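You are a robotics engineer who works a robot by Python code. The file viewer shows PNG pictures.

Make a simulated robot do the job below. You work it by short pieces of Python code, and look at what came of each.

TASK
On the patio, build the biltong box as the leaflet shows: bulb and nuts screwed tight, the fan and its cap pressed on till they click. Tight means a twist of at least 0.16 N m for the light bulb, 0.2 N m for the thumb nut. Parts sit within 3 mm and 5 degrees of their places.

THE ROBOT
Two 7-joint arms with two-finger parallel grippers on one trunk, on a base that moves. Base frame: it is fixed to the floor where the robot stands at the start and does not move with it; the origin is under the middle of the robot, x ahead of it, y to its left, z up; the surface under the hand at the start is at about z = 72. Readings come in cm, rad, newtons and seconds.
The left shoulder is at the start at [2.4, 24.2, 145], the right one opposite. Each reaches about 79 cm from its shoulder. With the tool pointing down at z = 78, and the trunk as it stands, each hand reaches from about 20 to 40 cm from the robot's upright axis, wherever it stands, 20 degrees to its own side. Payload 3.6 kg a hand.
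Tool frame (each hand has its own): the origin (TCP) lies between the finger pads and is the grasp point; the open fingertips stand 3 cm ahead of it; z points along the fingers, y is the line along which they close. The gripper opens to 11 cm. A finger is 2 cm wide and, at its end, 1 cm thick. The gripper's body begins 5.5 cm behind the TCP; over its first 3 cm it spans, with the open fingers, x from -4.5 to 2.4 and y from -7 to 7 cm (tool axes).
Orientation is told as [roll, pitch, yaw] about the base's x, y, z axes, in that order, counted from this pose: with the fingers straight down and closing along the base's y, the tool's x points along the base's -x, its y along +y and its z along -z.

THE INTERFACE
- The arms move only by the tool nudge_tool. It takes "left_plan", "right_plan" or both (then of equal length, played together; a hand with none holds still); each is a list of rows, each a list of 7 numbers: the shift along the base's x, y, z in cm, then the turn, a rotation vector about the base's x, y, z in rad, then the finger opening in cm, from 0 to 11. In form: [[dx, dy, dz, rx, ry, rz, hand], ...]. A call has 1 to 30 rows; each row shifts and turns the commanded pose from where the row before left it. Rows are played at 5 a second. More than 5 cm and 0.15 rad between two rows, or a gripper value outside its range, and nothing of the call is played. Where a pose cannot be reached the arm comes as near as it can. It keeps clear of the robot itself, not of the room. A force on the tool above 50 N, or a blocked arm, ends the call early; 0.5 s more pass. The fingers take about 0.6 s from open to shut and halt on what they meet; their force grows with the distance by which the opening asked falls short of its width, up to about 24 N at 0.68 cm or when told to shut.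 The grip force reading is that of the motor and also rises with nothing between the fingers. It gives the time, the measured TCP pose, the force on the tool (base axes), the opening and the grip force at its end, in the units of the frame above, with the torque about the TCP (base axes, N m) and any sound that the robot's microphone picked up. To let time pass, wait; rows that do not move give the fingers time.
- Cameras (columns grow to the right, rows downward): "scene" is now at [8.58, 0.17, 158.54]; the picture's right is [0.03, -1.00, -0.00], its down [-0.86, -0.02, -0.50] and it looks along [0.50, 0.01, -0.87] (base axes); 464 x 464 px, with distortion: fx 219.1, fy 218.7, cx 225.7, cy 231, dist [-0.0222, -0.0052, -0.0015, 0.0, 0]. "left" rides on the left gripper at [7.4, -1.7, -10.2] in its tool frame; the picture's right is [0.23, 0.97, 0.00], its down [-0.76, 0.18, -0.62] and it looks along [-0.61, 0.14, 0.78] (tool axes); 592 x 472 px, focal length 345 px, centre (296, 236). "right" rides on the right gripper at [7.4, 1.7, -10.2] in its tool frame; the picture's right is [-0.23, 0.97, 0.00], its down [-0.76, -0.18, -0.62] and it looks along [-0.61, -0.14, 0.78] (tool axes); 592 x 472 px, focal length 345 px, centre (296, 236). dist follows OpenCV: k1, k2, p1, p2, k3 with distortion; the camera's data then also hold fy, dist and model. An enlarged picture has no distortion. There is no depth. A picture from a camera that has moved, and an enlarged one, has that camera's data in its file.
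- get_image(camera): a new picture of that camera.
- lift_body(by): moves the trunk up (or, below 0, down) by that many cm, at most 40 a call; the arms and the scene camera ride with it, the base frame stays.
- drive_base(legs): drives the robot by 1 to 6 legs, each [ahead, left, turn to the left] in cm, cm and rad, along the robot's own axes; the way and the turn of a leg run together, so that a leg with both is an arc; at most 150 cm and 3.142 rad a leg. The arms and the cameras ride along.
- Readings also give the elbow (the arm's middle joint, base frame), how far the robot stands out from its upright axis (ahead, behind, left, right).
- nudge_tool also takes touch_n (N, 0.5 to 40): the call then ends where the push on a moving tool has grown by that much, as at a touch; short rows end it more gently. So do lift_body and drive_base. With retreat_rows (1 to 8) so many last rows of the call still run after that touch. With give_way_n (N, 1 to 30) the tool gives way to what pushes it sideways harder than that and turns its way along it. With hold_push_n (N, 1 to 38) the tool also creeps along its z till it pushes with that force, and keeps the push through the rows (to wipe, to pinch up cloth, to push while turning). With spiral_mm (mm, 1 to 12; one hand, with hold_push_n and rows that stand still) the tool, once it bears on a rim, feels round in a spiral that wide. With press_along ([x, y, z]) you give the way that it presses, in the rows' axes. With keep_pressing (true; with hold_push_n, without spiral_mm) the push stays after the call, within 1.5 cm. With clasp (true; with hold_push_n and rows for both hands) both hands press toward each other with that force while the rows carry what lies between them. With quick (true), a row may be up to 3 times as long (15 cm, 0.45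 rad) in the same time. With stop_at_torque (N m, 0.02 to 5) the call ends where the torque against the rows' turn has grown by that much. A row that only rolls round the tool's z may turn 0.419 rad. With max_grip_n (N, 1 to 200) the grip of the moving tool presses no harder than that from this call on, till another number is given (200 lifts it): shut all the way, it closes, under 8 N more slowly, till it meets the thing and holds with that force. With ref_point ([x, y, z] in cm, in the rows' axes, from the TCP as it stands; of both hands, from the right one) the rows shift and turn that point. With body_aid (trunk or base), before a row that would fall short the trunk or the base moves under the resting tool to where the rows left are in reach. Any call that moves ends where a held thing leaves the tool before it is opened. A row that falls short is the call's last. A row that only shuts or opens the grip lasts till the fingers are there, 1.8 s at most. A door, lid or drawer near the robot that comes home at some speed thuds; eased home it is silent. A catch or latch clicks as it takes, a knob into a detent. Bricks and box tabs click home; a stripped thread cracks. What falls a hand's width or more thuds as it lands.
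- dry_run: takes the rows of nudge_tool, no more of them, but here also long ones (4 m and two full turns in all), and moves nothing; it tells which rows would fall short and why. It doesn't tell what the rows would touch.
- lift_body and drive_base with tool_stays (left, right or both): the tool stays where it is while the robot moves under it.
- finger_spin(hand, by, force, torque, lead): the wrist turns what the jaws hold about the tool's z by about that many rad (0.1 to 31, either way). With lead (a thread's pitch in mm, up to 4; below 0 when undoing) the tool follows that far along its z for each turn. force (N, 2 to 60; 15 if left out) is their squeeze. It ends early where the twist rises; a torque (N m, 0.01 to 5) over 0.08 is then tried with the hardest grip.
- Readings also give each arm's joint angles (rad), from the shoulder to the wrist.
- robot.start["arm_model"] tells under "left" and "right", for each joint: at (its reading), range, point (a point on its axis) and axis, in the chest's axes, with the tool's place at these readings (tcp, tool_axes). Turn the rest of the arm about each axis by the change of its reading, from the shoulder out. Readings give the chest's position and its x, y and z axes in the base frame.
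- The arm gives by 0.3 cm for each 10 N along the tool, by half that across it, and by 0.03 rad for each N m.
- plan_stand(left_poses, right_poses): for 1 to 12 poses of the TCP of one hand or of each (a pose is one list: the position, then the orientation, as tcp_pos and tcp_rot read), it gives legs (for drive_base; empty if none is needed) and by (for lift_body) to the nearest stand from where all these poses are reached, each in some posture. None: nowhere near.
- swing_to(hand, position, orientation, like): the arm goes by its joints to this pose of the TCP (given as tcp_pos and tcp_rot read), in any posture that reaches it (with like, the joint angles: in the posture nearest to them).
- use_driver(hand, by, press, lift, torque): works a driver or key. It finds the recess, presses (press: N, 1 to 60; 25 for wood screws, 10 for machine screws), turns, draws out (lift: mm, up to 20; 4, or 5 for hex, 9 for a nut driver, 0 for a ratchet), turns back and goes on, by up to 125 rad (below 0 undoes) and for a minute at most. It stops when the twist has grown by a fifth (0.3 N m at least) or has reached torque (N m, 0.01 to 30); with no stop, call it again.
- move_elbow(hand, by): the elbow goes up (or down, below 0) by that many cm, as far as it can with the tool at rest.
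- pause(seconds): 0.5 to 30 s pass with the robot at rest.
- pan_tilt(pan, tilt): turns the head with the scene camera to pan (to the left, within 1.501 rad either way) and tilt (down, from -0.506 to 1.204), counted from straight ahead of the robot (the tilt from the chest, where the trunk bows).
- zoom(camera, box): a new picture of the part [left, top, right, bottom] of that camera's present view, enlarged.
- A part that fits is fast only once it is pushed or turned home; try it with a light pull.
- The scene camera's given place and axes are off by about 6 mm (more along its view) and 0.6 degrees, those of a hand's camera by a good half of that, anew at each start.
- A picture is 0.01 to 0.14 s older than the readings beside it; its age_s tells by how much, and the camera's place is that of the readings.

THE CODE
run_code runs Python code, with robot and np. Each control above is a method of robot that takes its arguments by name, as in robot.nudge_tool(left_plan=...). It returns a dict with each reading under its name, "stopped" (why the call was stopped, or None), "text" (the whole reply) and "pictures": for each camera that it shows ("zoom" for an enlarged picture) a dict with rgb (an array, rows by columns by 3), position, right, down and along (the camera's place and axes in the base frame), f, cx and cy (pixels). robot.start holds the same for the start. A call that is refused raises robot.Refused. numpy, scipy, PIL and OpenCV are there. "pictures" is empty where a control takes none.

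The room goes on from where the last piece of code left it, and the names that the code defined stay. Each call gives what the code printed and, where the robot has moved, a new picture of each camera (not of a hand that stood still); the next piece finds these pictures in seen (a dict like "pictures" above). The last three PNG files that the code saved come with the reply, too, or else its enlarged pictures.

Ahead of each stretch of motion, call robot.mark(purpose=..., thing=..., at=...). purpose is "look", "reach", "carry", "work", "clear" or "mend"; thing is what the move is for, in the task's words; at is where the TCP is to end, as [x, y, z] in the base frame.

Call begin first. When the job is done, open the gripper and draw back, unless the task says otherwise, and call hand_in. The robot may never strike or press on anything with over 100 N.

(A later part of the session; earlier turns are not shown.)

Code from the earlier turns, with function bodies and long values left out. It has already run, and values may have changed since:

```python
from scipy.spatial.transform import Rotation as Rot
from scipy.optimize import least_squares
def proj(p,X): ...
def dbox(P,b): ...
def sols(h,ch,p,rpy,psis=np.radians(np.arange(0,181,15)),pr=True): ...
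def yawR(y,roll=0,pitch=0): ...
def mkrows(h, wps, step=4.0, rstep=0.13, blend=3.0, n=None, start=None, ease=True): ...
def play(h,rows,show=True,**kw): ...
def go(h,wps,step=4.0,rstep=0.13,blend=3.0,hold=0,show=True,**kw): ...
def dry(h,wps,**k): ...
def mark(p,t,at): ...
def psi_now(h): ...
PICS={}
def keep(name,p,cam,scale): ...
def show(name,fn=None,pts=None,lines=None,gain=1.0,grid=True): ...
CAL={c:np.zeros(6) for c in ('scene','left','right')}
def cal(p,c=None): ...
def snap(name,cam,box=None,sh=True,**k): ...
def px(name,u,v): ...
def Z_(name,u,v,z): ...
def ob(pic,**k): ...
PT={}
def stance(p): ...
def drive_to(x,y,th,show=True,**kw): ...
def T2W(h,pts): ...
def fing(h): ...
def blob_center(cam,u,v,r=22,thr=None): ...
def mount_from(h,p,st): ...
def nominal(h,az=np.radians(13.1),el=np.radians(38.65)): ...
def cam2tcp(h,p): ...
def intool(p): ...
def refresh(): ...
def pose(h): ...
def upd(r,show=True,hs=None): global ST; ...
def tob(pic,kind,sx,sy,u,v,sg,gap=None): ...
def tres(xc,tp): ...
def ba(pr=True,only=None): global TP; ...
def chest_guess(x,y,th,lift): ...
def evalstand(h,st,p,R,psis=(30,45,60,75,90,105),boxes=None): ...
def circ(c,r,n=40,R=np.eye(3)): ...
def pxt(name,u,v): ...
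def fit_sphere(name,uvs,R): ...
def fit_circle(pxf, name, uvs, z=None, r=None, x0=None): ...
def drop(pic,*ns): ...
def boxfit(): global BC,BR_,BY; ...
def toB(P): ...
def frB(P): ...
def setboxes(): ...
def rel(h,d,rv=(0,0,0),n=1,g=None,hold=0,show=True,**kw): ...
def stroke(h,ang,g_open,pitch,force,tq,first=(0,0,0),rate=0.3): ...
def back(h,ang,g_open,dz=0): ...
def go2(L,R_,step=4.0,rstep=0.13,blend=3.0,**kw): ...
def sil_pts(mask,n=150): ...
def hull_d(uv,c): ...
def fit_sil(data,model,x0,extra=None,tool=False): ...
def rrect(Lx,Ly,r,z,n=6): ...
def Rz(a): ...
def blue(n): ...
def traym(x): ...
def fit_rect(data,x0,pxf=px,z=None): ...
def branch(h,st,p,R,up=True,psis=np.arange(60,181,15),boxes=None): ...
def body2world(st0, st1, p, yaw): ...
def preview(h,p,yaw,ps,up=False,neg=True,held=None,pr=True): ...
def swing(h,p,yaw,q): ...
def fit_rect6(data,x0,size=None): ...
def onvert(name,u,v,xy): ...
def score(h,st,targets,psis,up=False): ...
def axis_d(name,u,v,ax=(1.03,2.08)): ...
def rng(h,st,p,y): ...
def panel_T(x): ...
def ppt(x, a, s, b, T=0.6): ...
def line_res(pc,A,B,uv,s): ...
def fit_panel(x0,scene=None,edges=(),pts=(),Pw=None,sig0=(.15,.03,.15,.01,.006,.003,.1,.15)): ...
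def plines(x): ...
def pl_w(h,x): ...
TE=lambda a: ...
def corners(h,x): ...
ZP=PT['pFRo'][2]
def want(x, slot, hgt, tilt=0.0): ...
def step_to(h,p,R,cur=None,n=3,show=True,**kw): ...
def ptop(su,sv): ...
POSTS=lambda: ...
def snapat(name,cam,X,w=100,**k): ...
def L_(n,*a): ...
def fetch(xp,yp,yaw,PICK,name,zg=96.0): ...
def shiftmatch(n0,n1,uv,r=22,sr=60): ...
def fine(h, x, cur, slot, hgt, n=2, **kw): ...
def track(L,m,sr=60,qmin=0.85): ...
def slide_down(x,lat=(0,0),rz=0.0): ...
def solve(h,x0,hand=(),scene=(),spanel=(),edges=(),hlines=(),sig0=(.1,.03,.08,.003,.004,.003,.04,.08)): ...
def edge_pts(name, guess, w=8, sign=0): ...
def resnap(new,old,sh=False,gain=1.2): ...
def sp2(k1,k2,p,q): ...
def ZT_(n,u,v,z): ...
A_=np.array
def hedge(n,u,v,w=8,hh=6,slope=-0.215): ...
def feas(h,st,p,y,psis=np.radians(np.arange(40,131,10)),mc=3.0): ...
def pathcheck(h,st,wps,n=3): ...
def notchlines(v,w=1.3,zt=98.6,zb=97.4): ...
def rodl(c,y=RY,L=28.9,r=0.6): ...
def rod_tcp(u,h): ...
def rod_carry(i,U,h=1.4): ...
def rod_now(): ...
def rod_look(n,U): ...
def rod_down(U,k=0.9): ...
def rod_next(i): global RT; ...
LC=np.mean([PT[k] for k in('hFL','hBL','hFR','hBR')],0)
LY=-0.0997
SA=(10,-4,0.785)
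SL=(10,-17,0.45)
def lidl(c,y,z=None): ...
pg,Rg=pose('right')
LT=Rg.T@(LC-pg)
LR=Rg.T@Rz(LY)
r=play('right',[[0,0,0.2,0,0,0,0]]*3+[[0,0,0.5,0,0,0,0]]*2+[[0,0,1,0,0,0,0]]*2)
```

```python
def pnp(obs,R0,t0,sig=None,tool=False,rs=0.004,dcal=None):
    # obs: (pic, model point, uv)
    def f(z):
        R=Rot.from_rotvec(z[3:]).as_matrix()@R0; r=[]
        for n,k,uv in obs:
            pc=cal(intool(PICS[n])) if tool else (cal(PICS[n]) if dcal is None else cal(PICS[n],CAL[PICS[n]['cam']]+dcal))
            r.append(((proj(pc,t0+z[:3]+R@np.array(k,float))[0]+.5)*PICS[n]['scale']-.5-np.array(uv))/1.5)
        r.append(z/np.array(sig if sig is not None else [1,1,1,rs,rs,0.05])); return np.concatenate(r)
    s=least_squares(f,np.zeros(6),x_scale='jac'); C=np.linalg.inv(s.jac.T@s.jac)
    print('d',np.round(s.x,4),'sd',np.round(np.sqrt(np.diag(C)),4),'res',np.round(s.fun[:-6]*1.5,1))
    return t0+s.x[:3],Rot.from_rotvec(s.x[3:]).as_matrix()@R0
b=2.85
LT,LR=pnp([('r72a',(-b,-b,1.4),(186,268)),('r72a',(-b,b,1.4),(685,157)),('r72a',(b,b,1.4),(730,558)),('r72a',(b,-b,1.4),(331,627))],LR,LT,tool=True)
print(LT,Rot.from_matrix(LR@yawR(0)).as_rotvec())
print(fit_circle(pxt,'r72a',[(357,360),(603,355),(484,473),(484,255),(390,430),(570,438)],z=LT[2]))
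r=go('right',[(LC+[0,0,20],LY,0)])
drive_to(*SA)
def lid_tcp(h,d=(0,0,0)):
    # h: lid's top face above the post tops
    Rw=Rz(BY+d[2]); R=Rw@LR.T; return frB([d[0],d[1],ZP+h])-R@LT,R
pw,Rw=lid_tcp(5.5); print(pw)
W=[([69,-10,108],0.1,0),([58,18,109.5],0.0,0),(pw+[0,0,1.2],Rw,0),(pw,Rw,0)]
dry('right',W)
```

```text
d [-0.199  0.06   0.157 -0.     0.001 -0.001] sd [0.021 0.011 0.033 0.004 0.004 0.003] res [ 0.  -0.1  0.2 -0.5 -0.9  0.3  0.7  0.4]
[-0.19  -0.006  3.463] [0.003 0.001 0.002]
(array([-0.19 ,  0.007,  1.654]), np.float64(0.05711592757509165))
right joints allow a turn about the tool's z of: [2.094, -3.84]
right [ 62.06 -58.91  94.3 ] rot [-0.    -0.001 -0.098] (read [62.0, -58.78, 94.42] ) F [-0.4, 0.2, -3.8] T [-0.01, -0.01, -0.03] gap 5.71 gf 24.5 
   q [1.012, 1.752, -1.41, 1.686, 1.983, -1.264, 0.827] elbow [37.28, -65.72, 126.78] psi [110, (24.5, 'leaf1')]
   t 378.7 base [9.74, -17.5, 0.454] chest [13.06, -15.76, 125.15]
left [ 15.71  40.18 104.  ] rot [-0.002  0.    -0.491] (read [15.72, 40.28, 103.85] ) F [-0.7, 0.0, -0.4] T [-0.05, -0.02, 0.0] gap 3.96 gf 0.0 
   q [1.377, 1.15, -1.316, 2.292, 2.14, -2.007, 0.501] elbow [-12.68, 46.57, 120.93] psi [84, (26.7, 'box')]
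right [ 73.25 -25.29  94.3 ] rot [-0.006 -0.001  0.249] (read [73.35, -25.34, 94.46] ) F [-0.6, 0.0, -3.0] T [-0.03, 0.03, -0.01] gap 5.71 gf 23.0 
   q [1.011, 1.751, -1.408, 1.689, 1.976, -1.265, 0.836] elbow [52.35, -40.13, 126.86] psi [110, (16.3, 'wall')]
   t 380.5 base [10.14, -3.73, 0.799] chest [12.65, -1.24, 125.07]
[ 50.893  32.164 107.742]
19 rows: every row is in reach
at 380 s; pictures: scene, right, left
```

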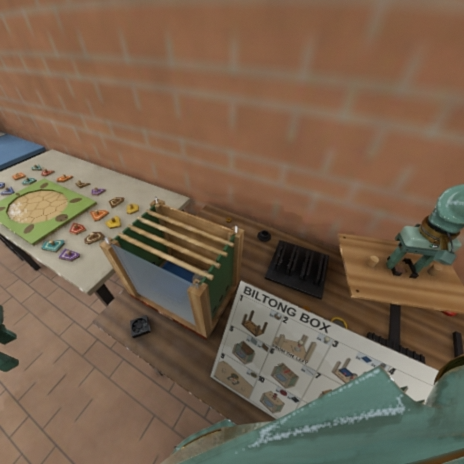

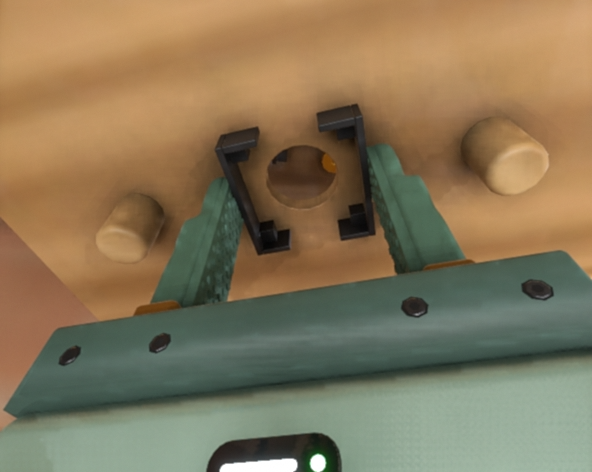

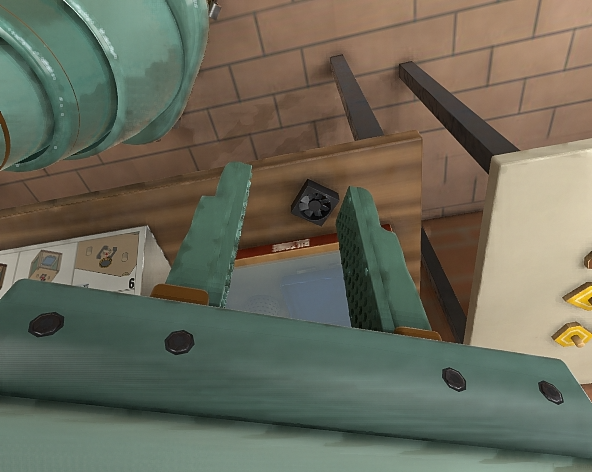

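```python
STUD=dict(FL=(-9.38,13.39),BL=(9.38,13.39),BR=(9.38,-13.39),FR=(-9.38,-13.39))
for k,(u,v) in STUD.items(): snapat('s73'+k,'scene',frB([u,v,101]),50,sh=False)
LT=np.array([-0.13,0.0,3.40]); pw,Rw=lid_tcp(4.4)
W=[([69,-10,108],0.1,0),([58,18,109.5],0.0,0),(pw+[0,0,2.2],Rw,0),(pw,Rw,0)]
r=go('right',W,step=3.5)
def lid_now():
    p,R=pose('right'); return p+R@LT,R@LR
def lidlines():
    c,R=lid_now(); t=np.linspace(0,2*np.pi,20)
    L=[np.array([[a*11,b*15,0] for a,b in((1,1),(1,-1),(-1,-1),(-1,1),(1,1))])@R.T+c]
    for u,v in STUD.values(): L.append(np.c_[u+0.45*np.cos(t),v+0.45*np.sin(t),0*t]@R.T+c)
    return L
c,R=lid_now(); print(toB(c),Rot.from_matrix(R@Rz(-BY)).as_rotvec())
for k,(u,v) in STUD.items(): snapat('s74'+k,'scene',frB([u,v,101]),50,sh=False)
show('s74FL');show('s74FR');show('s74BR')
```

```text
right joints allow a turn about the tool's z of: [1.047, -5.934]
right [ 51.02  31.94 106.57] rot [ 0.003  0.002 -0.038] (read [51.02, 32.11, 106.7] ) F [1.4, -0.2, -3.0] T [0.02, -0.01, -0.02] gap 5.71 gf 24.3 
   q [1.494, 0.157, -1.246, 1.21, 2.091, -2.224, 2.62] elbow [54.27, 3.34, 120.2] psi [73, (15.4, 'leaf1')]
   t 385.4 base [10.15, -3.77, 0.799] chest [12.53, -1.46, 125.21]
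[  0.065  -0.215 103.174] [-0.     0.003  0.   ]
at 385 s; pictures: scene, right, s74FL.png, s74FR.png, s74BR.png
```

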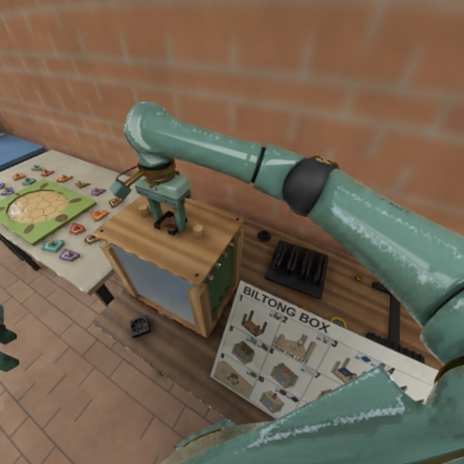

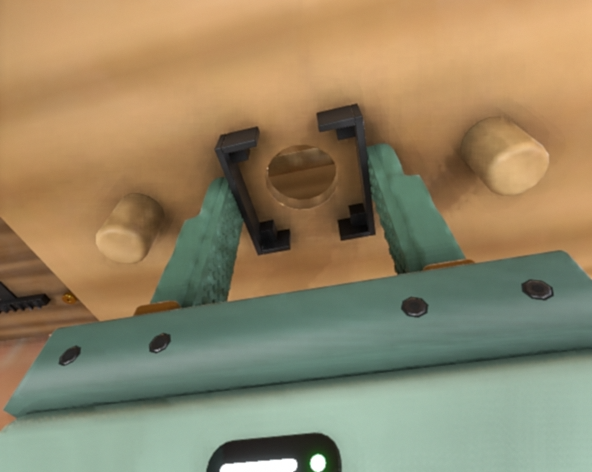

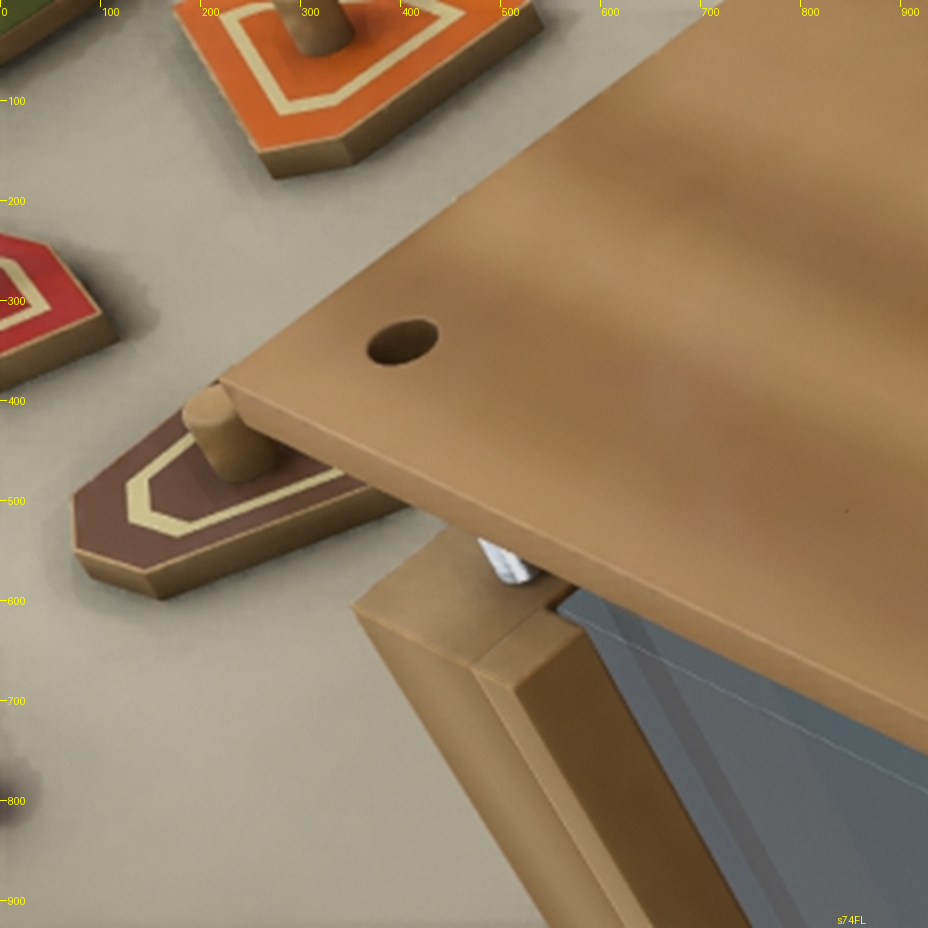

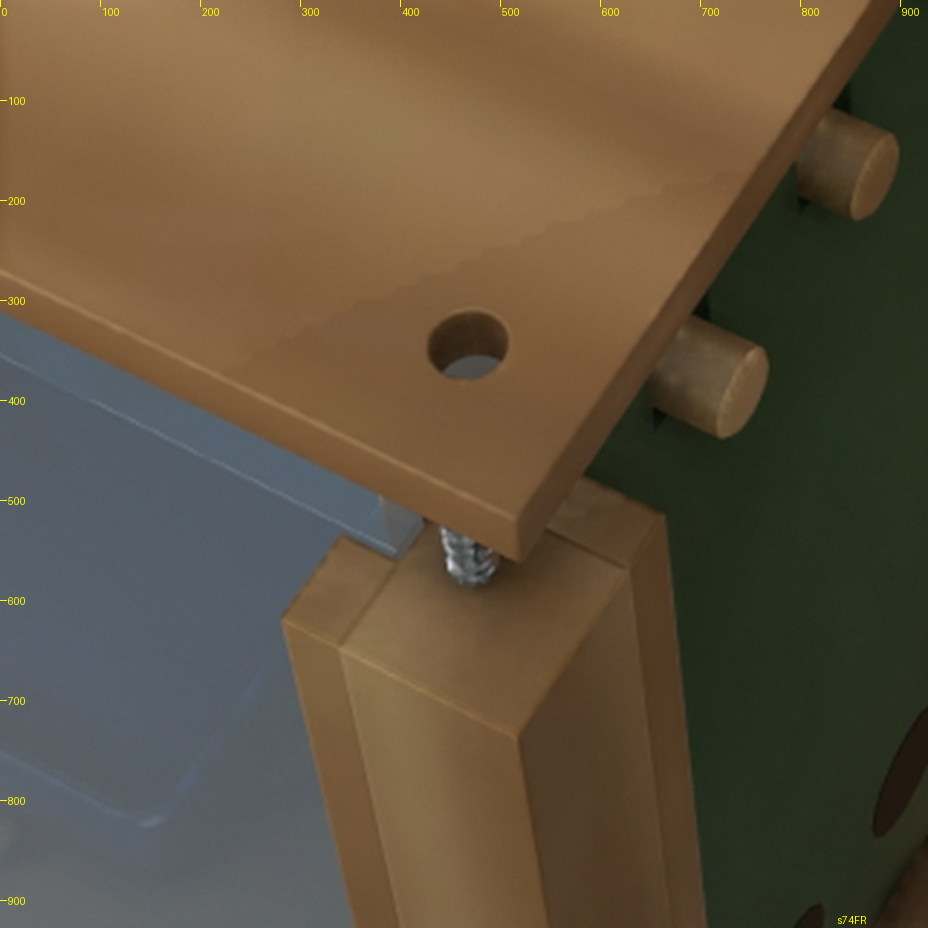

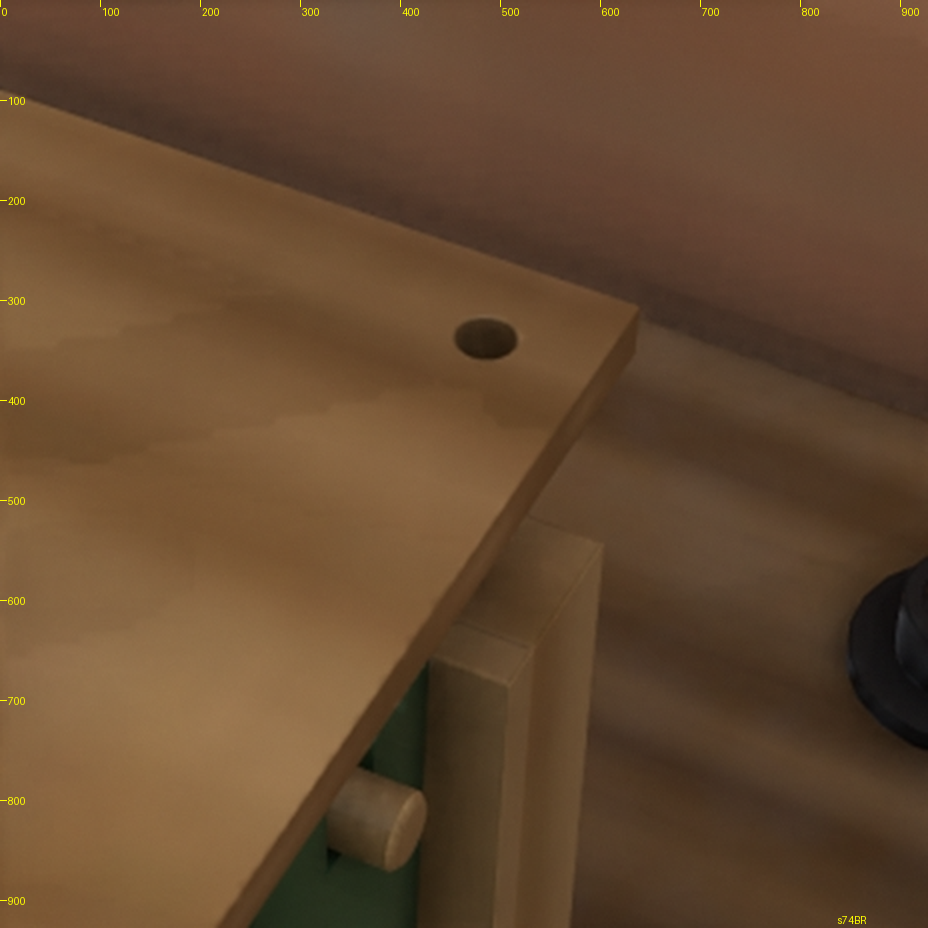

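```python
def relfit(ref,obj,c0,R0,sig=(.15,.15,.12,.004,.004,.004),sg=1.5):
    # ref: (pic,world point,uv); obj: (pic,model point,uv); one camera nuisance for all
    def pr(n,X,z): return (proj(cal(PICS[n],CAL[PICS[n]['cam']]+z[6:12]),X)[0]+.5)*PICS[n]['scale']-.5
    def f(z):
        R=Rot.from_rotvec(z[3:6]).as_matrix()@R0
        r=[(pr(n,X,z)-uv)/sg for n,X,uv in ref]+[(pr(n,c0+z[:3]+R@np.array(k,float),z)-uv)/sg for n,k,uv in obj]
        return np.concatenate(r+[z[:6]/np.array(sig),z[6:9]/0.2,z[9:12]/0.003])
    s=least_squares(f,np.zeros(12),x_scale='jac',loss='soft_l1',f_scale=2); C=np.linalg.inv(s.jac.T@s.jac)
    c=c0+s.x[:3]; R=Rot.from_rotvec(s.x[3:6]).as_matrix()@R0
    print('in box',np.round(toB(c)-[0,0,ZP],3),'rot',np.round(Rot.from_matrix(Rz(-BY)@R).as_rotvec(),4),'sd',np.round(np.sqrt(np.diag(C))[:6],3)); print('res',np.round(s.fun[:-12]*sg,1),'cam',np.round(s.x[6:],3))
    return c,R
P_=lambda u,v:frB([u,v,ZP])
ref=[('s74FL',P_(*k),A_(v)) for k,v in {(-11,15):(353,606),(-11,11.8):(514,689),(-9.76,11.8):(584,629),(-11,12.6):(472,667)}.items()]
ref+=[('s74FR',P_(*k),A_(v)) for k,v in {(-11,-11.8):(283,620),(-9.76,-11.8):(342,535),(-11,-15):(518,737),(-7.8,-15):(666,516),(-11,-12.6):(341,648)}.items()]
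ref+=[('s74BR',P_(*k),A_(v)) for k,v in {(11,-15):(603,545),(7.8,-15):(510,686),(7.8,-13.76):(432,656)}.items()]
obj=[('s74FL',(-11,15,0),A_([217,378])),('s74FL',(-9.4,13.4,0),A_([402.5,342])),('s74FR',(-11,-15,0),A_([519,519])),('s74FR',(-9.4,-13.4,0),A_([468,344])),('s74BR',(11,-15,0),A_([640,308])),('s74BR',(9.4,-13.4,0),A_([486,338.5]))]
c,R=relfit(ref,obj,*lid_now())
print(fit_circle(px,'s74FR',[(427,348),(509,340),(470,308),(466,380)],z=c[2]))
```

```text
in box [ 0.068 -0.224  4.595] rot [0.002 0.005 0.007] sd [0.023 0.022 0.032 0.002 0.002 0.001]
res [-3.6 -0.2 -0.   0.4  2.4 -1.1  0.2  1.2 -0.8 -1.3  1.4 -1.1  0.8  1.9  0.1 -0.2 -0.7  0.2  1.2 -1.1 -0.1  0.7 -1.7  0.5 -1.   0.3  1.9 -0.2 -2.   1.   1.8
 -1.   0.4 -1.  -0.8  1. ] cam [ 0.059  0.017  0.036  0.    -0.    -0.002]
(array([41.278, 18.934,  0.448]), np.float64(0.007601447111856008))
at 385 s; pictures: none, as the robot has not moved
```

```python
def lid_move(c,R,h,n=3,**kw):
    p,Rt=pose('right'); dR=Rz(BY)@R.T; pn=frB([0,0,ZP+h])+dR@(p-c)
    d=pn-p; rv=Rot.from_matrix(dR).as_rotvec(); print('shift',np.round(d,3),'turn',np.round(rv,4))
    return rel('right',d,rv,n=n,**kw)
r=lid_move(c,R,3.3,n=4,touch_n=3)
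m={'s74'+k:'s75'+k for k in('FL','FR','BR')}
for k in('FL','FR','BR'): snapat('s75'+k,'scene',frB([*STUD[k],101]),50)
ref2=track(ref,m,sr=20); obj2=track(obj,m,sr=95,qmin=0.7)
c,R=relfit(ref2,obj2,*lid_now())
```

```text
shift [-0.074  0.234 -1.296] turn [-0.002 -0.005 -0.007]
right joints allow a turn about the tool's z of: [1.047, -5.934]
right [ 51.1   32.33 105.28] rot [ 0.007 -0.004 -0.045] (read [50.99, 32.32, 105.44] ) F [-0.2, -0.4, -3.6] T [0.02, -0.01, -0.03] gap 5.71 gf 23.7 
   q [1.47, 0.147, -1.248, 1.199, 2.042, -2.194, 2.602] elbow [54.26, 3.86, 119.63] psi [72, (14.7, 'leaf1')]
   t 387.3 base [10.15, -3.77, 0.799] chest [12.54, -1.45, 125.21]
[40.697 47.59  98.779] [ 0 -1] 0.98; [40.569 44.392 98.779] [ 1 -1] 0.98; [41.808 44.343 98.779] [10 17] 0.5; [40.601 45.192 98.779] [1 1] 0.92; [39.623 20.811 98.779] [3 2] 0.92; [40.862 20.762 98.779] [-19 -18] 0.38; [39.494 17.614 98.779] [3 2] 0.99; [42.692 17.486 98.779] [3 1] 0.99; [39.591 20.012 98.779] [2 3] 0.8; [61.477 16.732 98.779] [0 0] 0.97; [58.279 16.86  98.779] [1 0] 0.97; [58.329 18.099 98.779] [16  6] 0.83; 
(-11, 15, 0) [10 -5] 0.76; (-9.4, 13.4, 0) [21 58] 0.98; (-11, -15, 0) [-29  69] 0.99; (-9.4, -13.4, 0) [-21  91] 0.73; (11, -15, 0) [-31  72] 0.69; (9.4, -13.4, 0) [-26  69] 0.97; 
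in box [-0.027  0.084  3.416] rot [ 0.011 -0.003 -0.   ] sd [0.047 0.033 0.053 0.004 0.003 0.001]
res [ -2.2   0.    0.4   0.7   0.7  -0.5  -0.5  -2.    1.    1.3  -0.    0.3   1.2  -1.   -0.9   0.8   8.   54.6  -3.6  -7.8   0.3   3.   -0.7 -21.   -0.    0.9] cam [ 0.006 -0.048 -0.018 -0.001  0.    -0.002]
at 387 s; pictures: scene, right, s75FL.png, s75FR.png, s75BR.png
```

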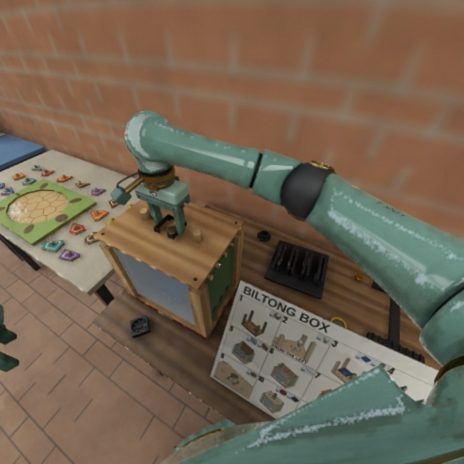

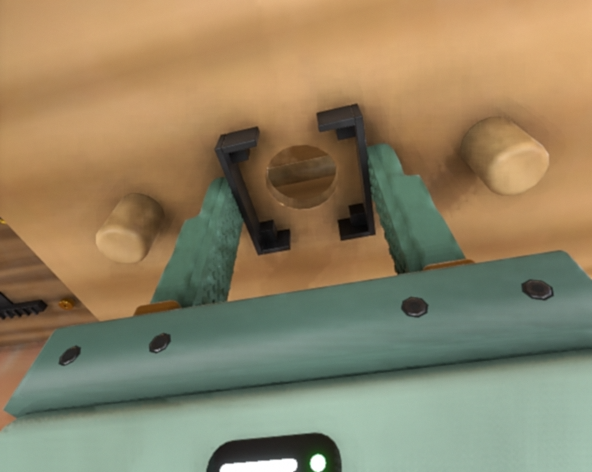

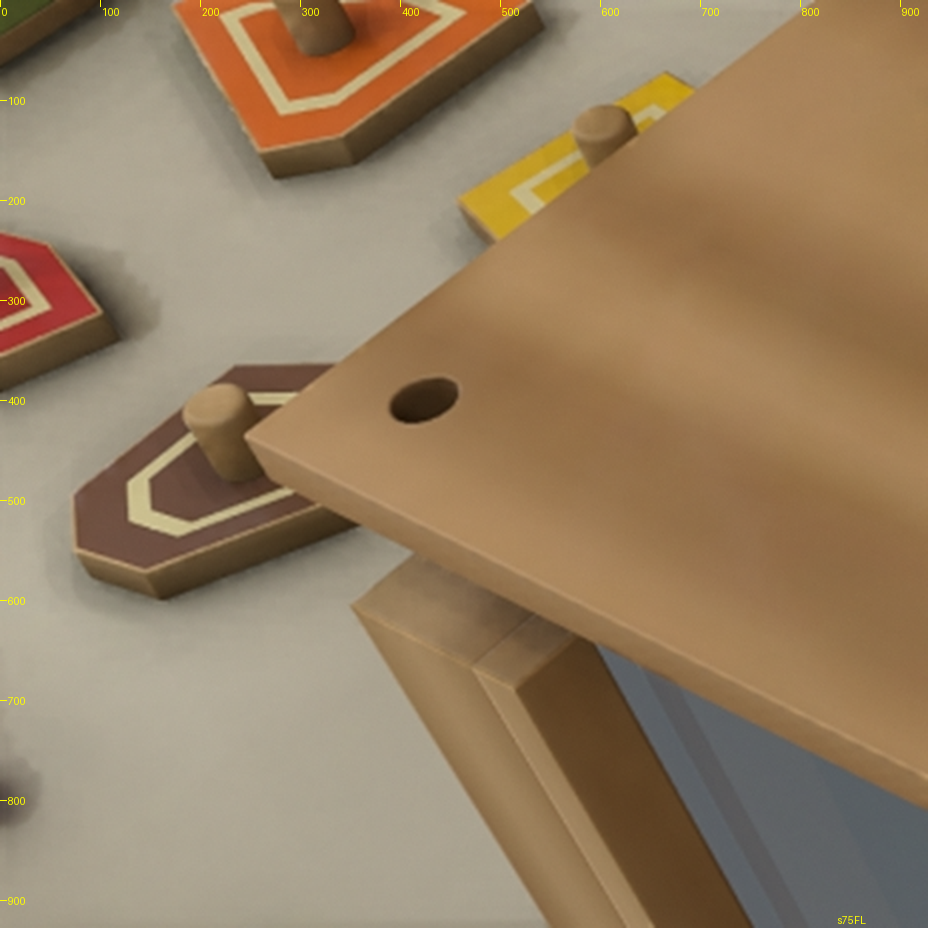

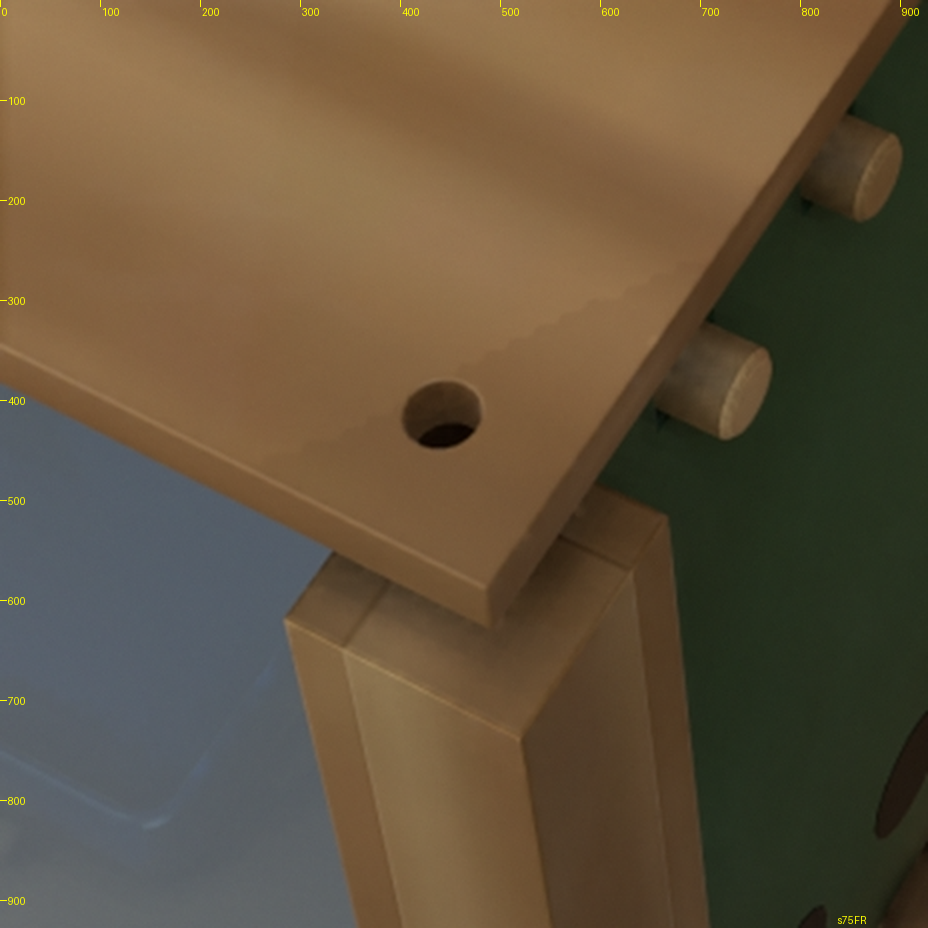

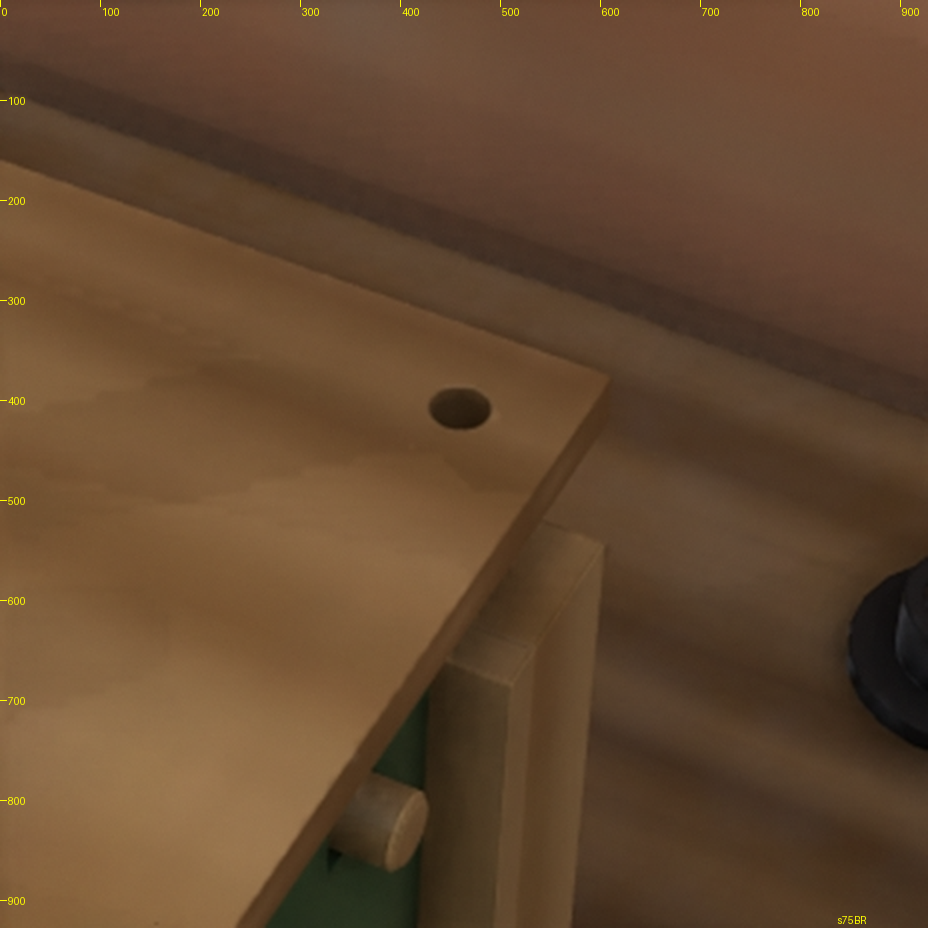

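```python
obj2=[('s75FL',(-11,15,0),A_([244,435])),('s75FL',(-9.4,13.4,0),A_([424,400])),('s75FR',(-11,-15,0),A_([490,588])),('s75FR',(-9.4,-13.4,0),A_([442,414])),('s75BR',(11,-15,0),A_([610,377])),('s75BR',(9.4,-13.4,0),A_([460,408]))]
c,R=relfit(ref2,obj2,*lid_now())
for k,(u,v) in STUD.items(): print(k,np.round(toB(c+R@[np.sign(u)*9.4,np.sign(v)*13.4,-0.8])-[np.sign(u)*9.4,np.sign(v)*13.4,ZP],3))
```

```text
in box [0.016 0.135 3.28 ] rot [ 0.005 -0.004 -0.001] sd [0.026 0.026 0.037 0.002 0.002 0.001]
res [-2.1  0.2  0.5  0.8  0.8 -0.4 -0.6 -2.   0.9  1.2 -0.1  0.2  1.3 -1.  -0.9  0.8 -1.3  0.4  2.4 -0.4 -2.2  0.9  2.2 -1.3  1.2 -0.4 -2.1  0.8] cam [ 0.015 -0.034 -0.015 -0.     0.    -0.002]
FL [0.027 0.145 2.517]
BL [0.026 0.134 2.584]
BR [0.01  0.134 2.442]
FR [0.011 0.146 2.375]
at 387 s; pictures: none, as the robot has not moved
```

```python
rows=[[-0.01,-0.06,-0.05,-0.0015,0.001,0,0]]*2+[[0,0,-0.12,0,0,0,0]]*4+[[0,0,-0.25,0,0,0,0]]*6+[[0,0,-0.15,0,0,0,0]]*5
r=play('right',rows,touch_n=3)
print(toB(lid_now()[0])-[0,0,ZP])
for k in('FL','FR','BR'): snapat('s76'+k,'scene',frB([*STUD[k],101]),50)
```

```text
STOPPED: stopped in row 17 (right hand): the force on the tool changed by as much as was asked; the commanded pose now lies on the row's line, as far along as the tool got
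right joints allow a turn about the tool's z of: [0.524, -5.76] | stopped in row 17 (right hand): the force on the tool changed by as much as was asked; the commanded pose now lies on the row's line, as far along as the tool got
right [ 50.75  32.16 103.03] rot [ 0.001 -0.008 -0.044] (read [50.86, 32.29, 102.96] ) F [-0.7, -1.4, -4.2] T [0.09, 0.03, 0.07] gap 5.71 gf 23.4 
   q [1.426, 0.143, -1.258, 1.192, 1.981, -2.154, 2.571] elbow [53.95, 3.82, 118.46] psi [72, (13.4, 'leaf1')]
   t 391.2 base [10.15, -3.77, 0.799] chest [12.55, -1.47, 125.2]
[-0.184 -0.017  0.848]
at 391 s; pictures: scene, right, s76FL.png, s76FR.png, s76BR.png
```

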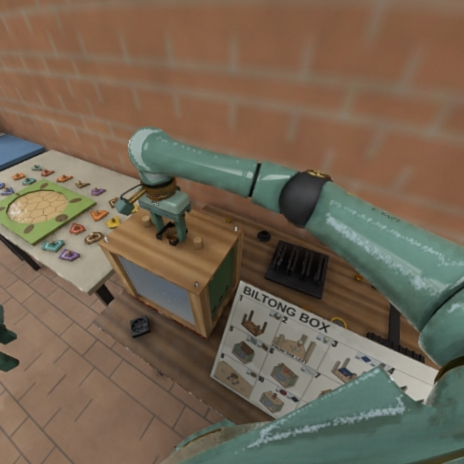

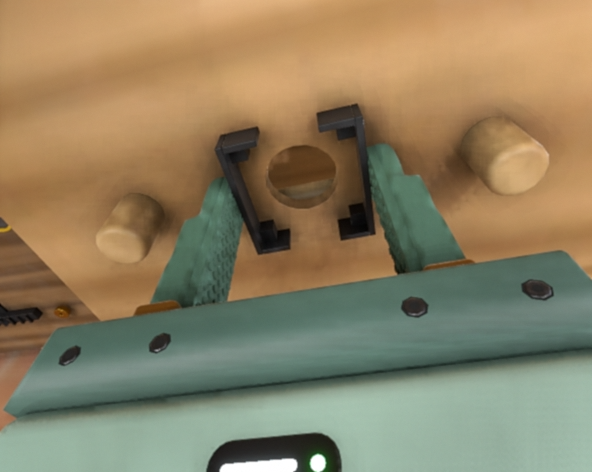

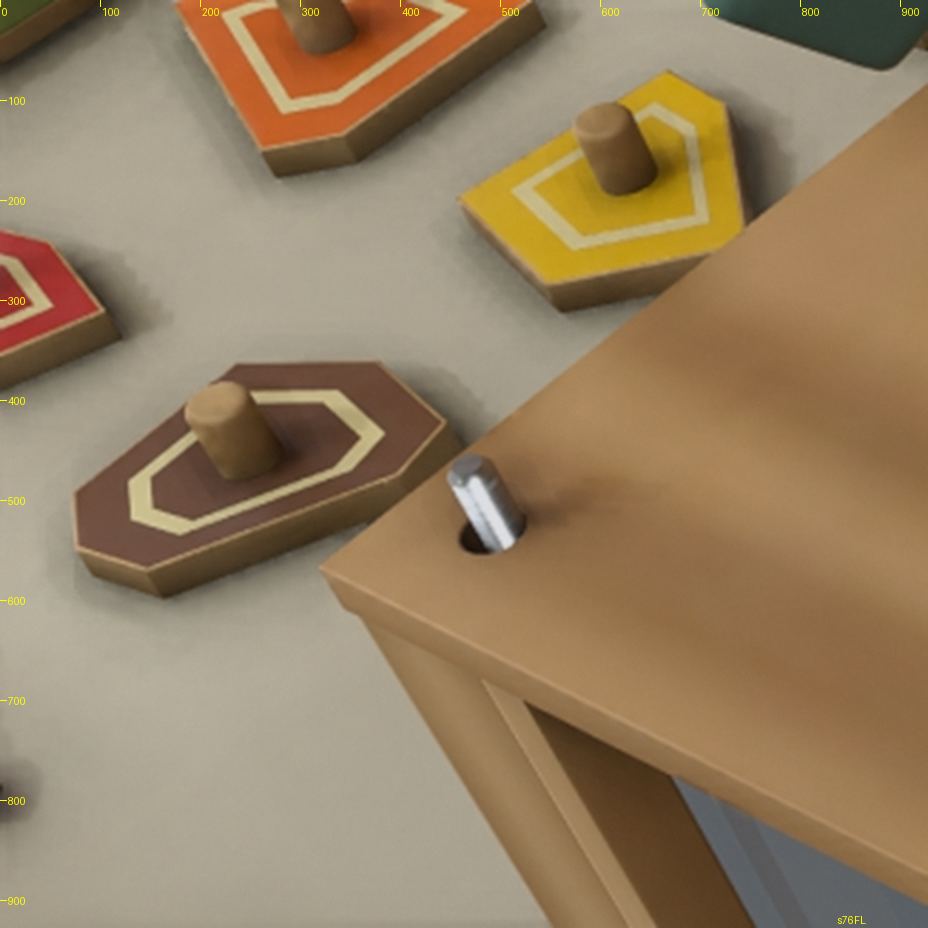

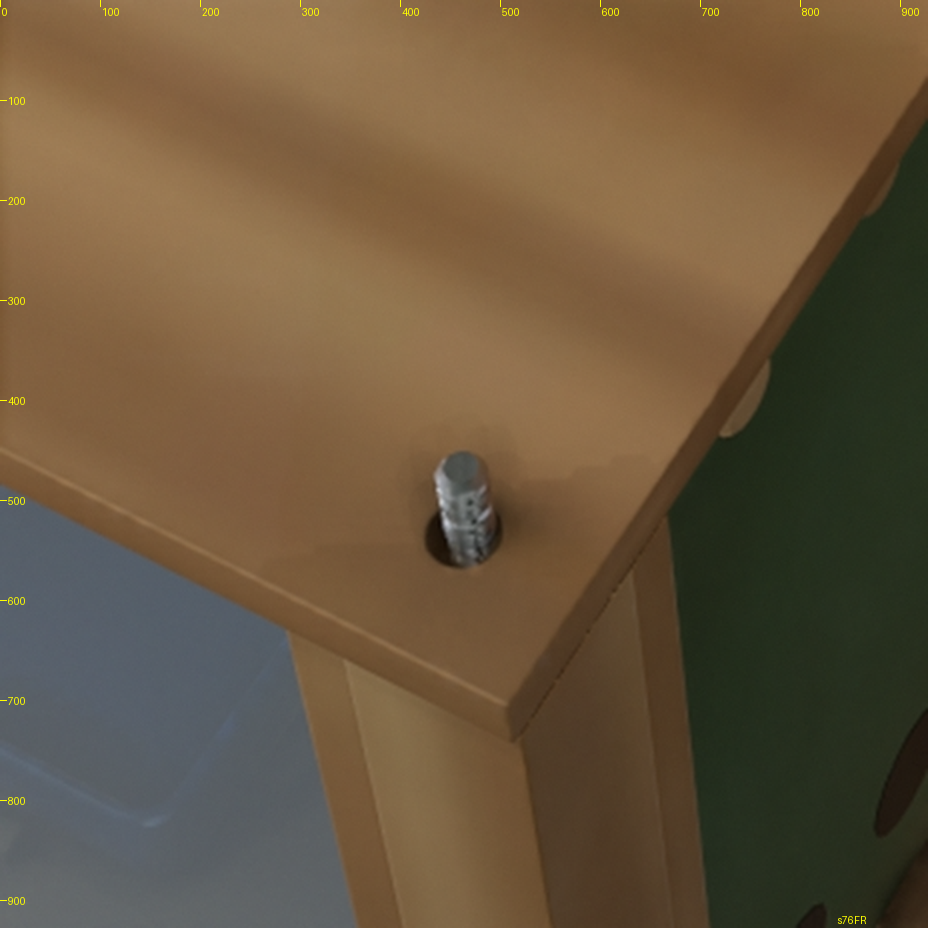

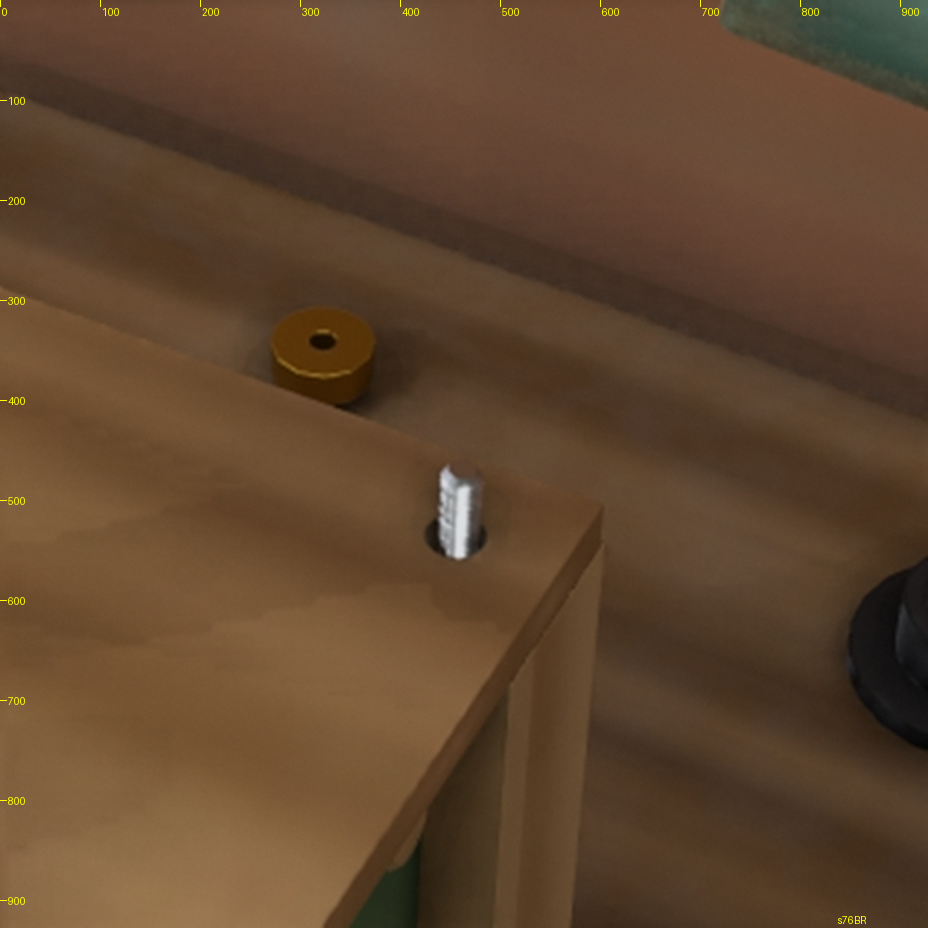

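```python
snapat('s77a','scene',frB([*STUD['FR'],100.3]),16)
show('l51',pts=None,lines=[np.array([[x,12,72.1],[x,-30,72.1]]) for x in (45,50,55)])
print([(k,np.round(PT[k],1)) for k in('leafTL','leafTR','nutB','nutC','mesh')])
print(sorted(k for k in PICS if k[0] in 'lr'))
```

```text
[('leafTL', array([46.7, 11.6, 98.6])), ('leafTR', array([ 43.9, -30. ,  99. ])), ('nutB', array([60.9, -6.7, 73.4])), ('nutC', array([ 81.5, -21.8,  73.4])), ('mesh', array([ 60.5, -16.8,  72.8]))]
['l0', 'l10', 'l11', 'l12', 'l13', 'l14', 'l15', 'l16', 'l17', 'l19', 'l1a', 'l1b', 'l1c', 'l20', 'l25', 'l26', 'l27', 'l28', 'l29', 'l2a', 'l2b', 'l30', 'l31', 'l31a', 'l31b', 'l31c', 'l32', 'l33a', 'l33b', 'l33c', 'l34a', 'l34b', 'l35a', 'l37', 'l38b', 'l38c', 'l39a', 'l39b', 'l3a', 'l40a', 'l40b', 'l42', 'l43', 'l44a', 'l44b', 'l44c', 'l45a', 'l45b', 'l48', 'l48a', 'l48b', 'l49a', 'l49b', 'l4a', 'l4b', 'l50a', 'l50b', 'l51', 'l52a', 'l52b', 'l52c', 'l53a', 'l53b', 'l54a', 'l54b', 'l5a', 'l5b', 'l5c', 'l6', 'l7', 'l8a', 'l8b', 'l9BL', 'l9FL', 'l9FR', 'l9b', 'l_far', 'l_post', 'lfA', 'lfB', 'lfC', 'r0', 'r16', 'r17', 'r17b', 'r18', 'r19', 'r20', 'r21', 'r21f', 'r22', 'r23', 'r24', 'r24b', 'r24c', 'r48a', 'r48b', 'r5', 'r57a', 'r57b', 'r59', 'r5b', 'r5c', 'r60', 'r68f', 'r69a', 'r69b', 'r70', 'r70a', 'r70b', 'r71', 'r71a', 'r71j', 'r71k', 'r72a', 'r72j', 'r72k', 'r9']
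at 391 s; pictures: s77a.png, l51.png
```

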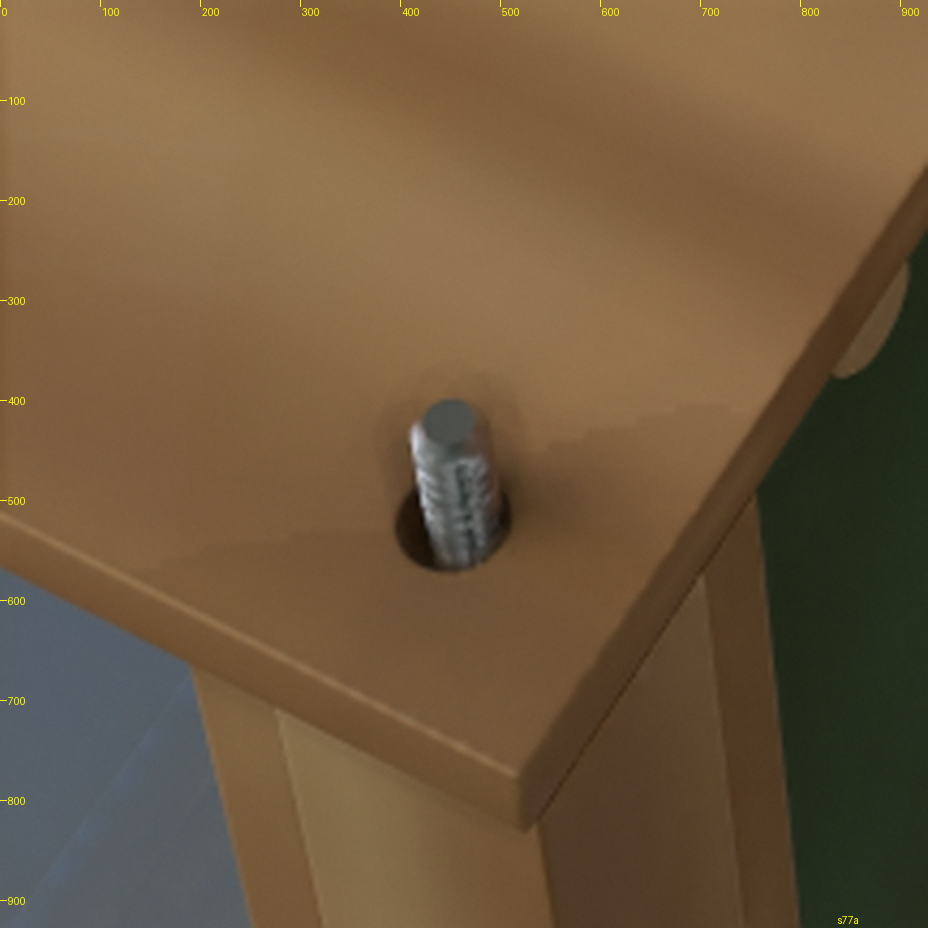

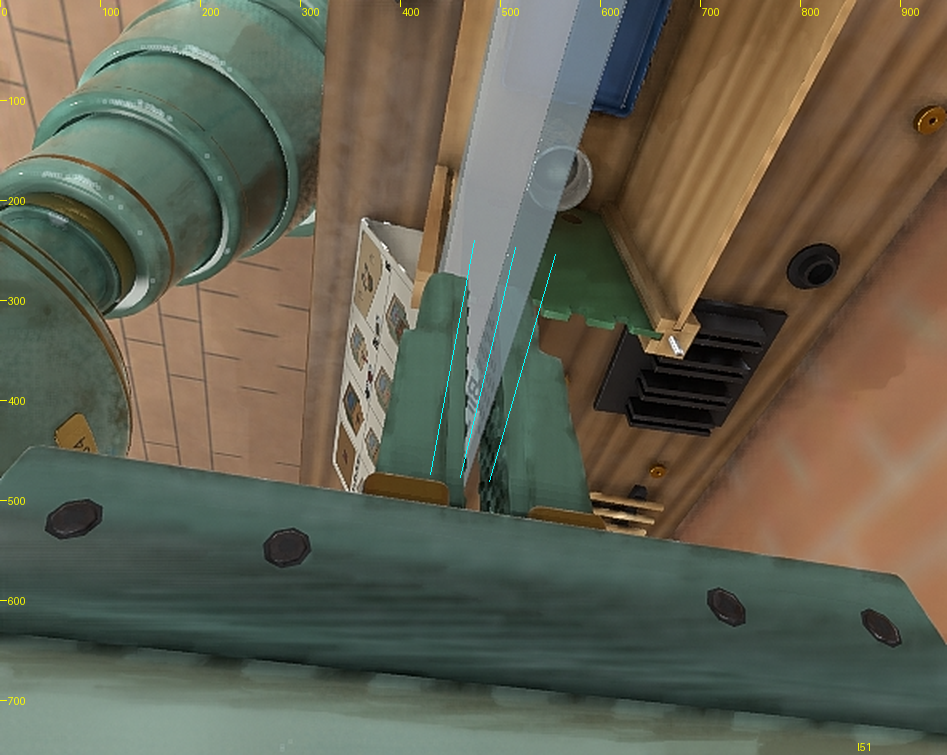

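```python
p,R=pose('right')
mark('clear','lid',p+[0,0,5])
play('right',[[0,0,0,0,0,0,7.4]]*2,show=False)
NB=PT['nutB'].copy(); mark('reach','thumb nut',[NB[0],NB[1],75.35])
r=go('right',[(p+[0,0,5.5],None,7.4),([58,12,108],0.8,6),([62,-4,97],1.45,4.6),([NB[0],NB[1],80.5],1.6,4.6)])
snap('r78','right',lines=[circ(NB,1.4)]); snapat('r78a','right',NB,110,lines=[circ(NB,1.4)]); snapat('s78a','scene',frB([0,0,ZP]),170)
for k in STUD: snapat('s78'+k,'scene',frB([*STUD[k],100.3]),24,sh=False)
```

```text
right joints allow a turn about the tool's z of: [3.491, -3.142]
right [60.59 -6.75 80.42] rot [-0.002  0.004  1.592] (read [60.69, -6.71, 80.49] ) F [-0.2, -0.6, -0.2] T [0.02, -0.02, -0.02] gap 4.63 gf 0.1 
   q [0.01, 0.885, -0.29, 1.881, 1.349, -1.78, 0.18] elbow [48.74, -32.4, 103.81] psi [64, (-1.2, 'leaf1')]
   t 396.9 base [10.15, -3.77, 0.799] chest [12.55, -1.41, 125.17]
at 397 s; pictures: scene, right, r78.png, r78a.png, s78a.png
```

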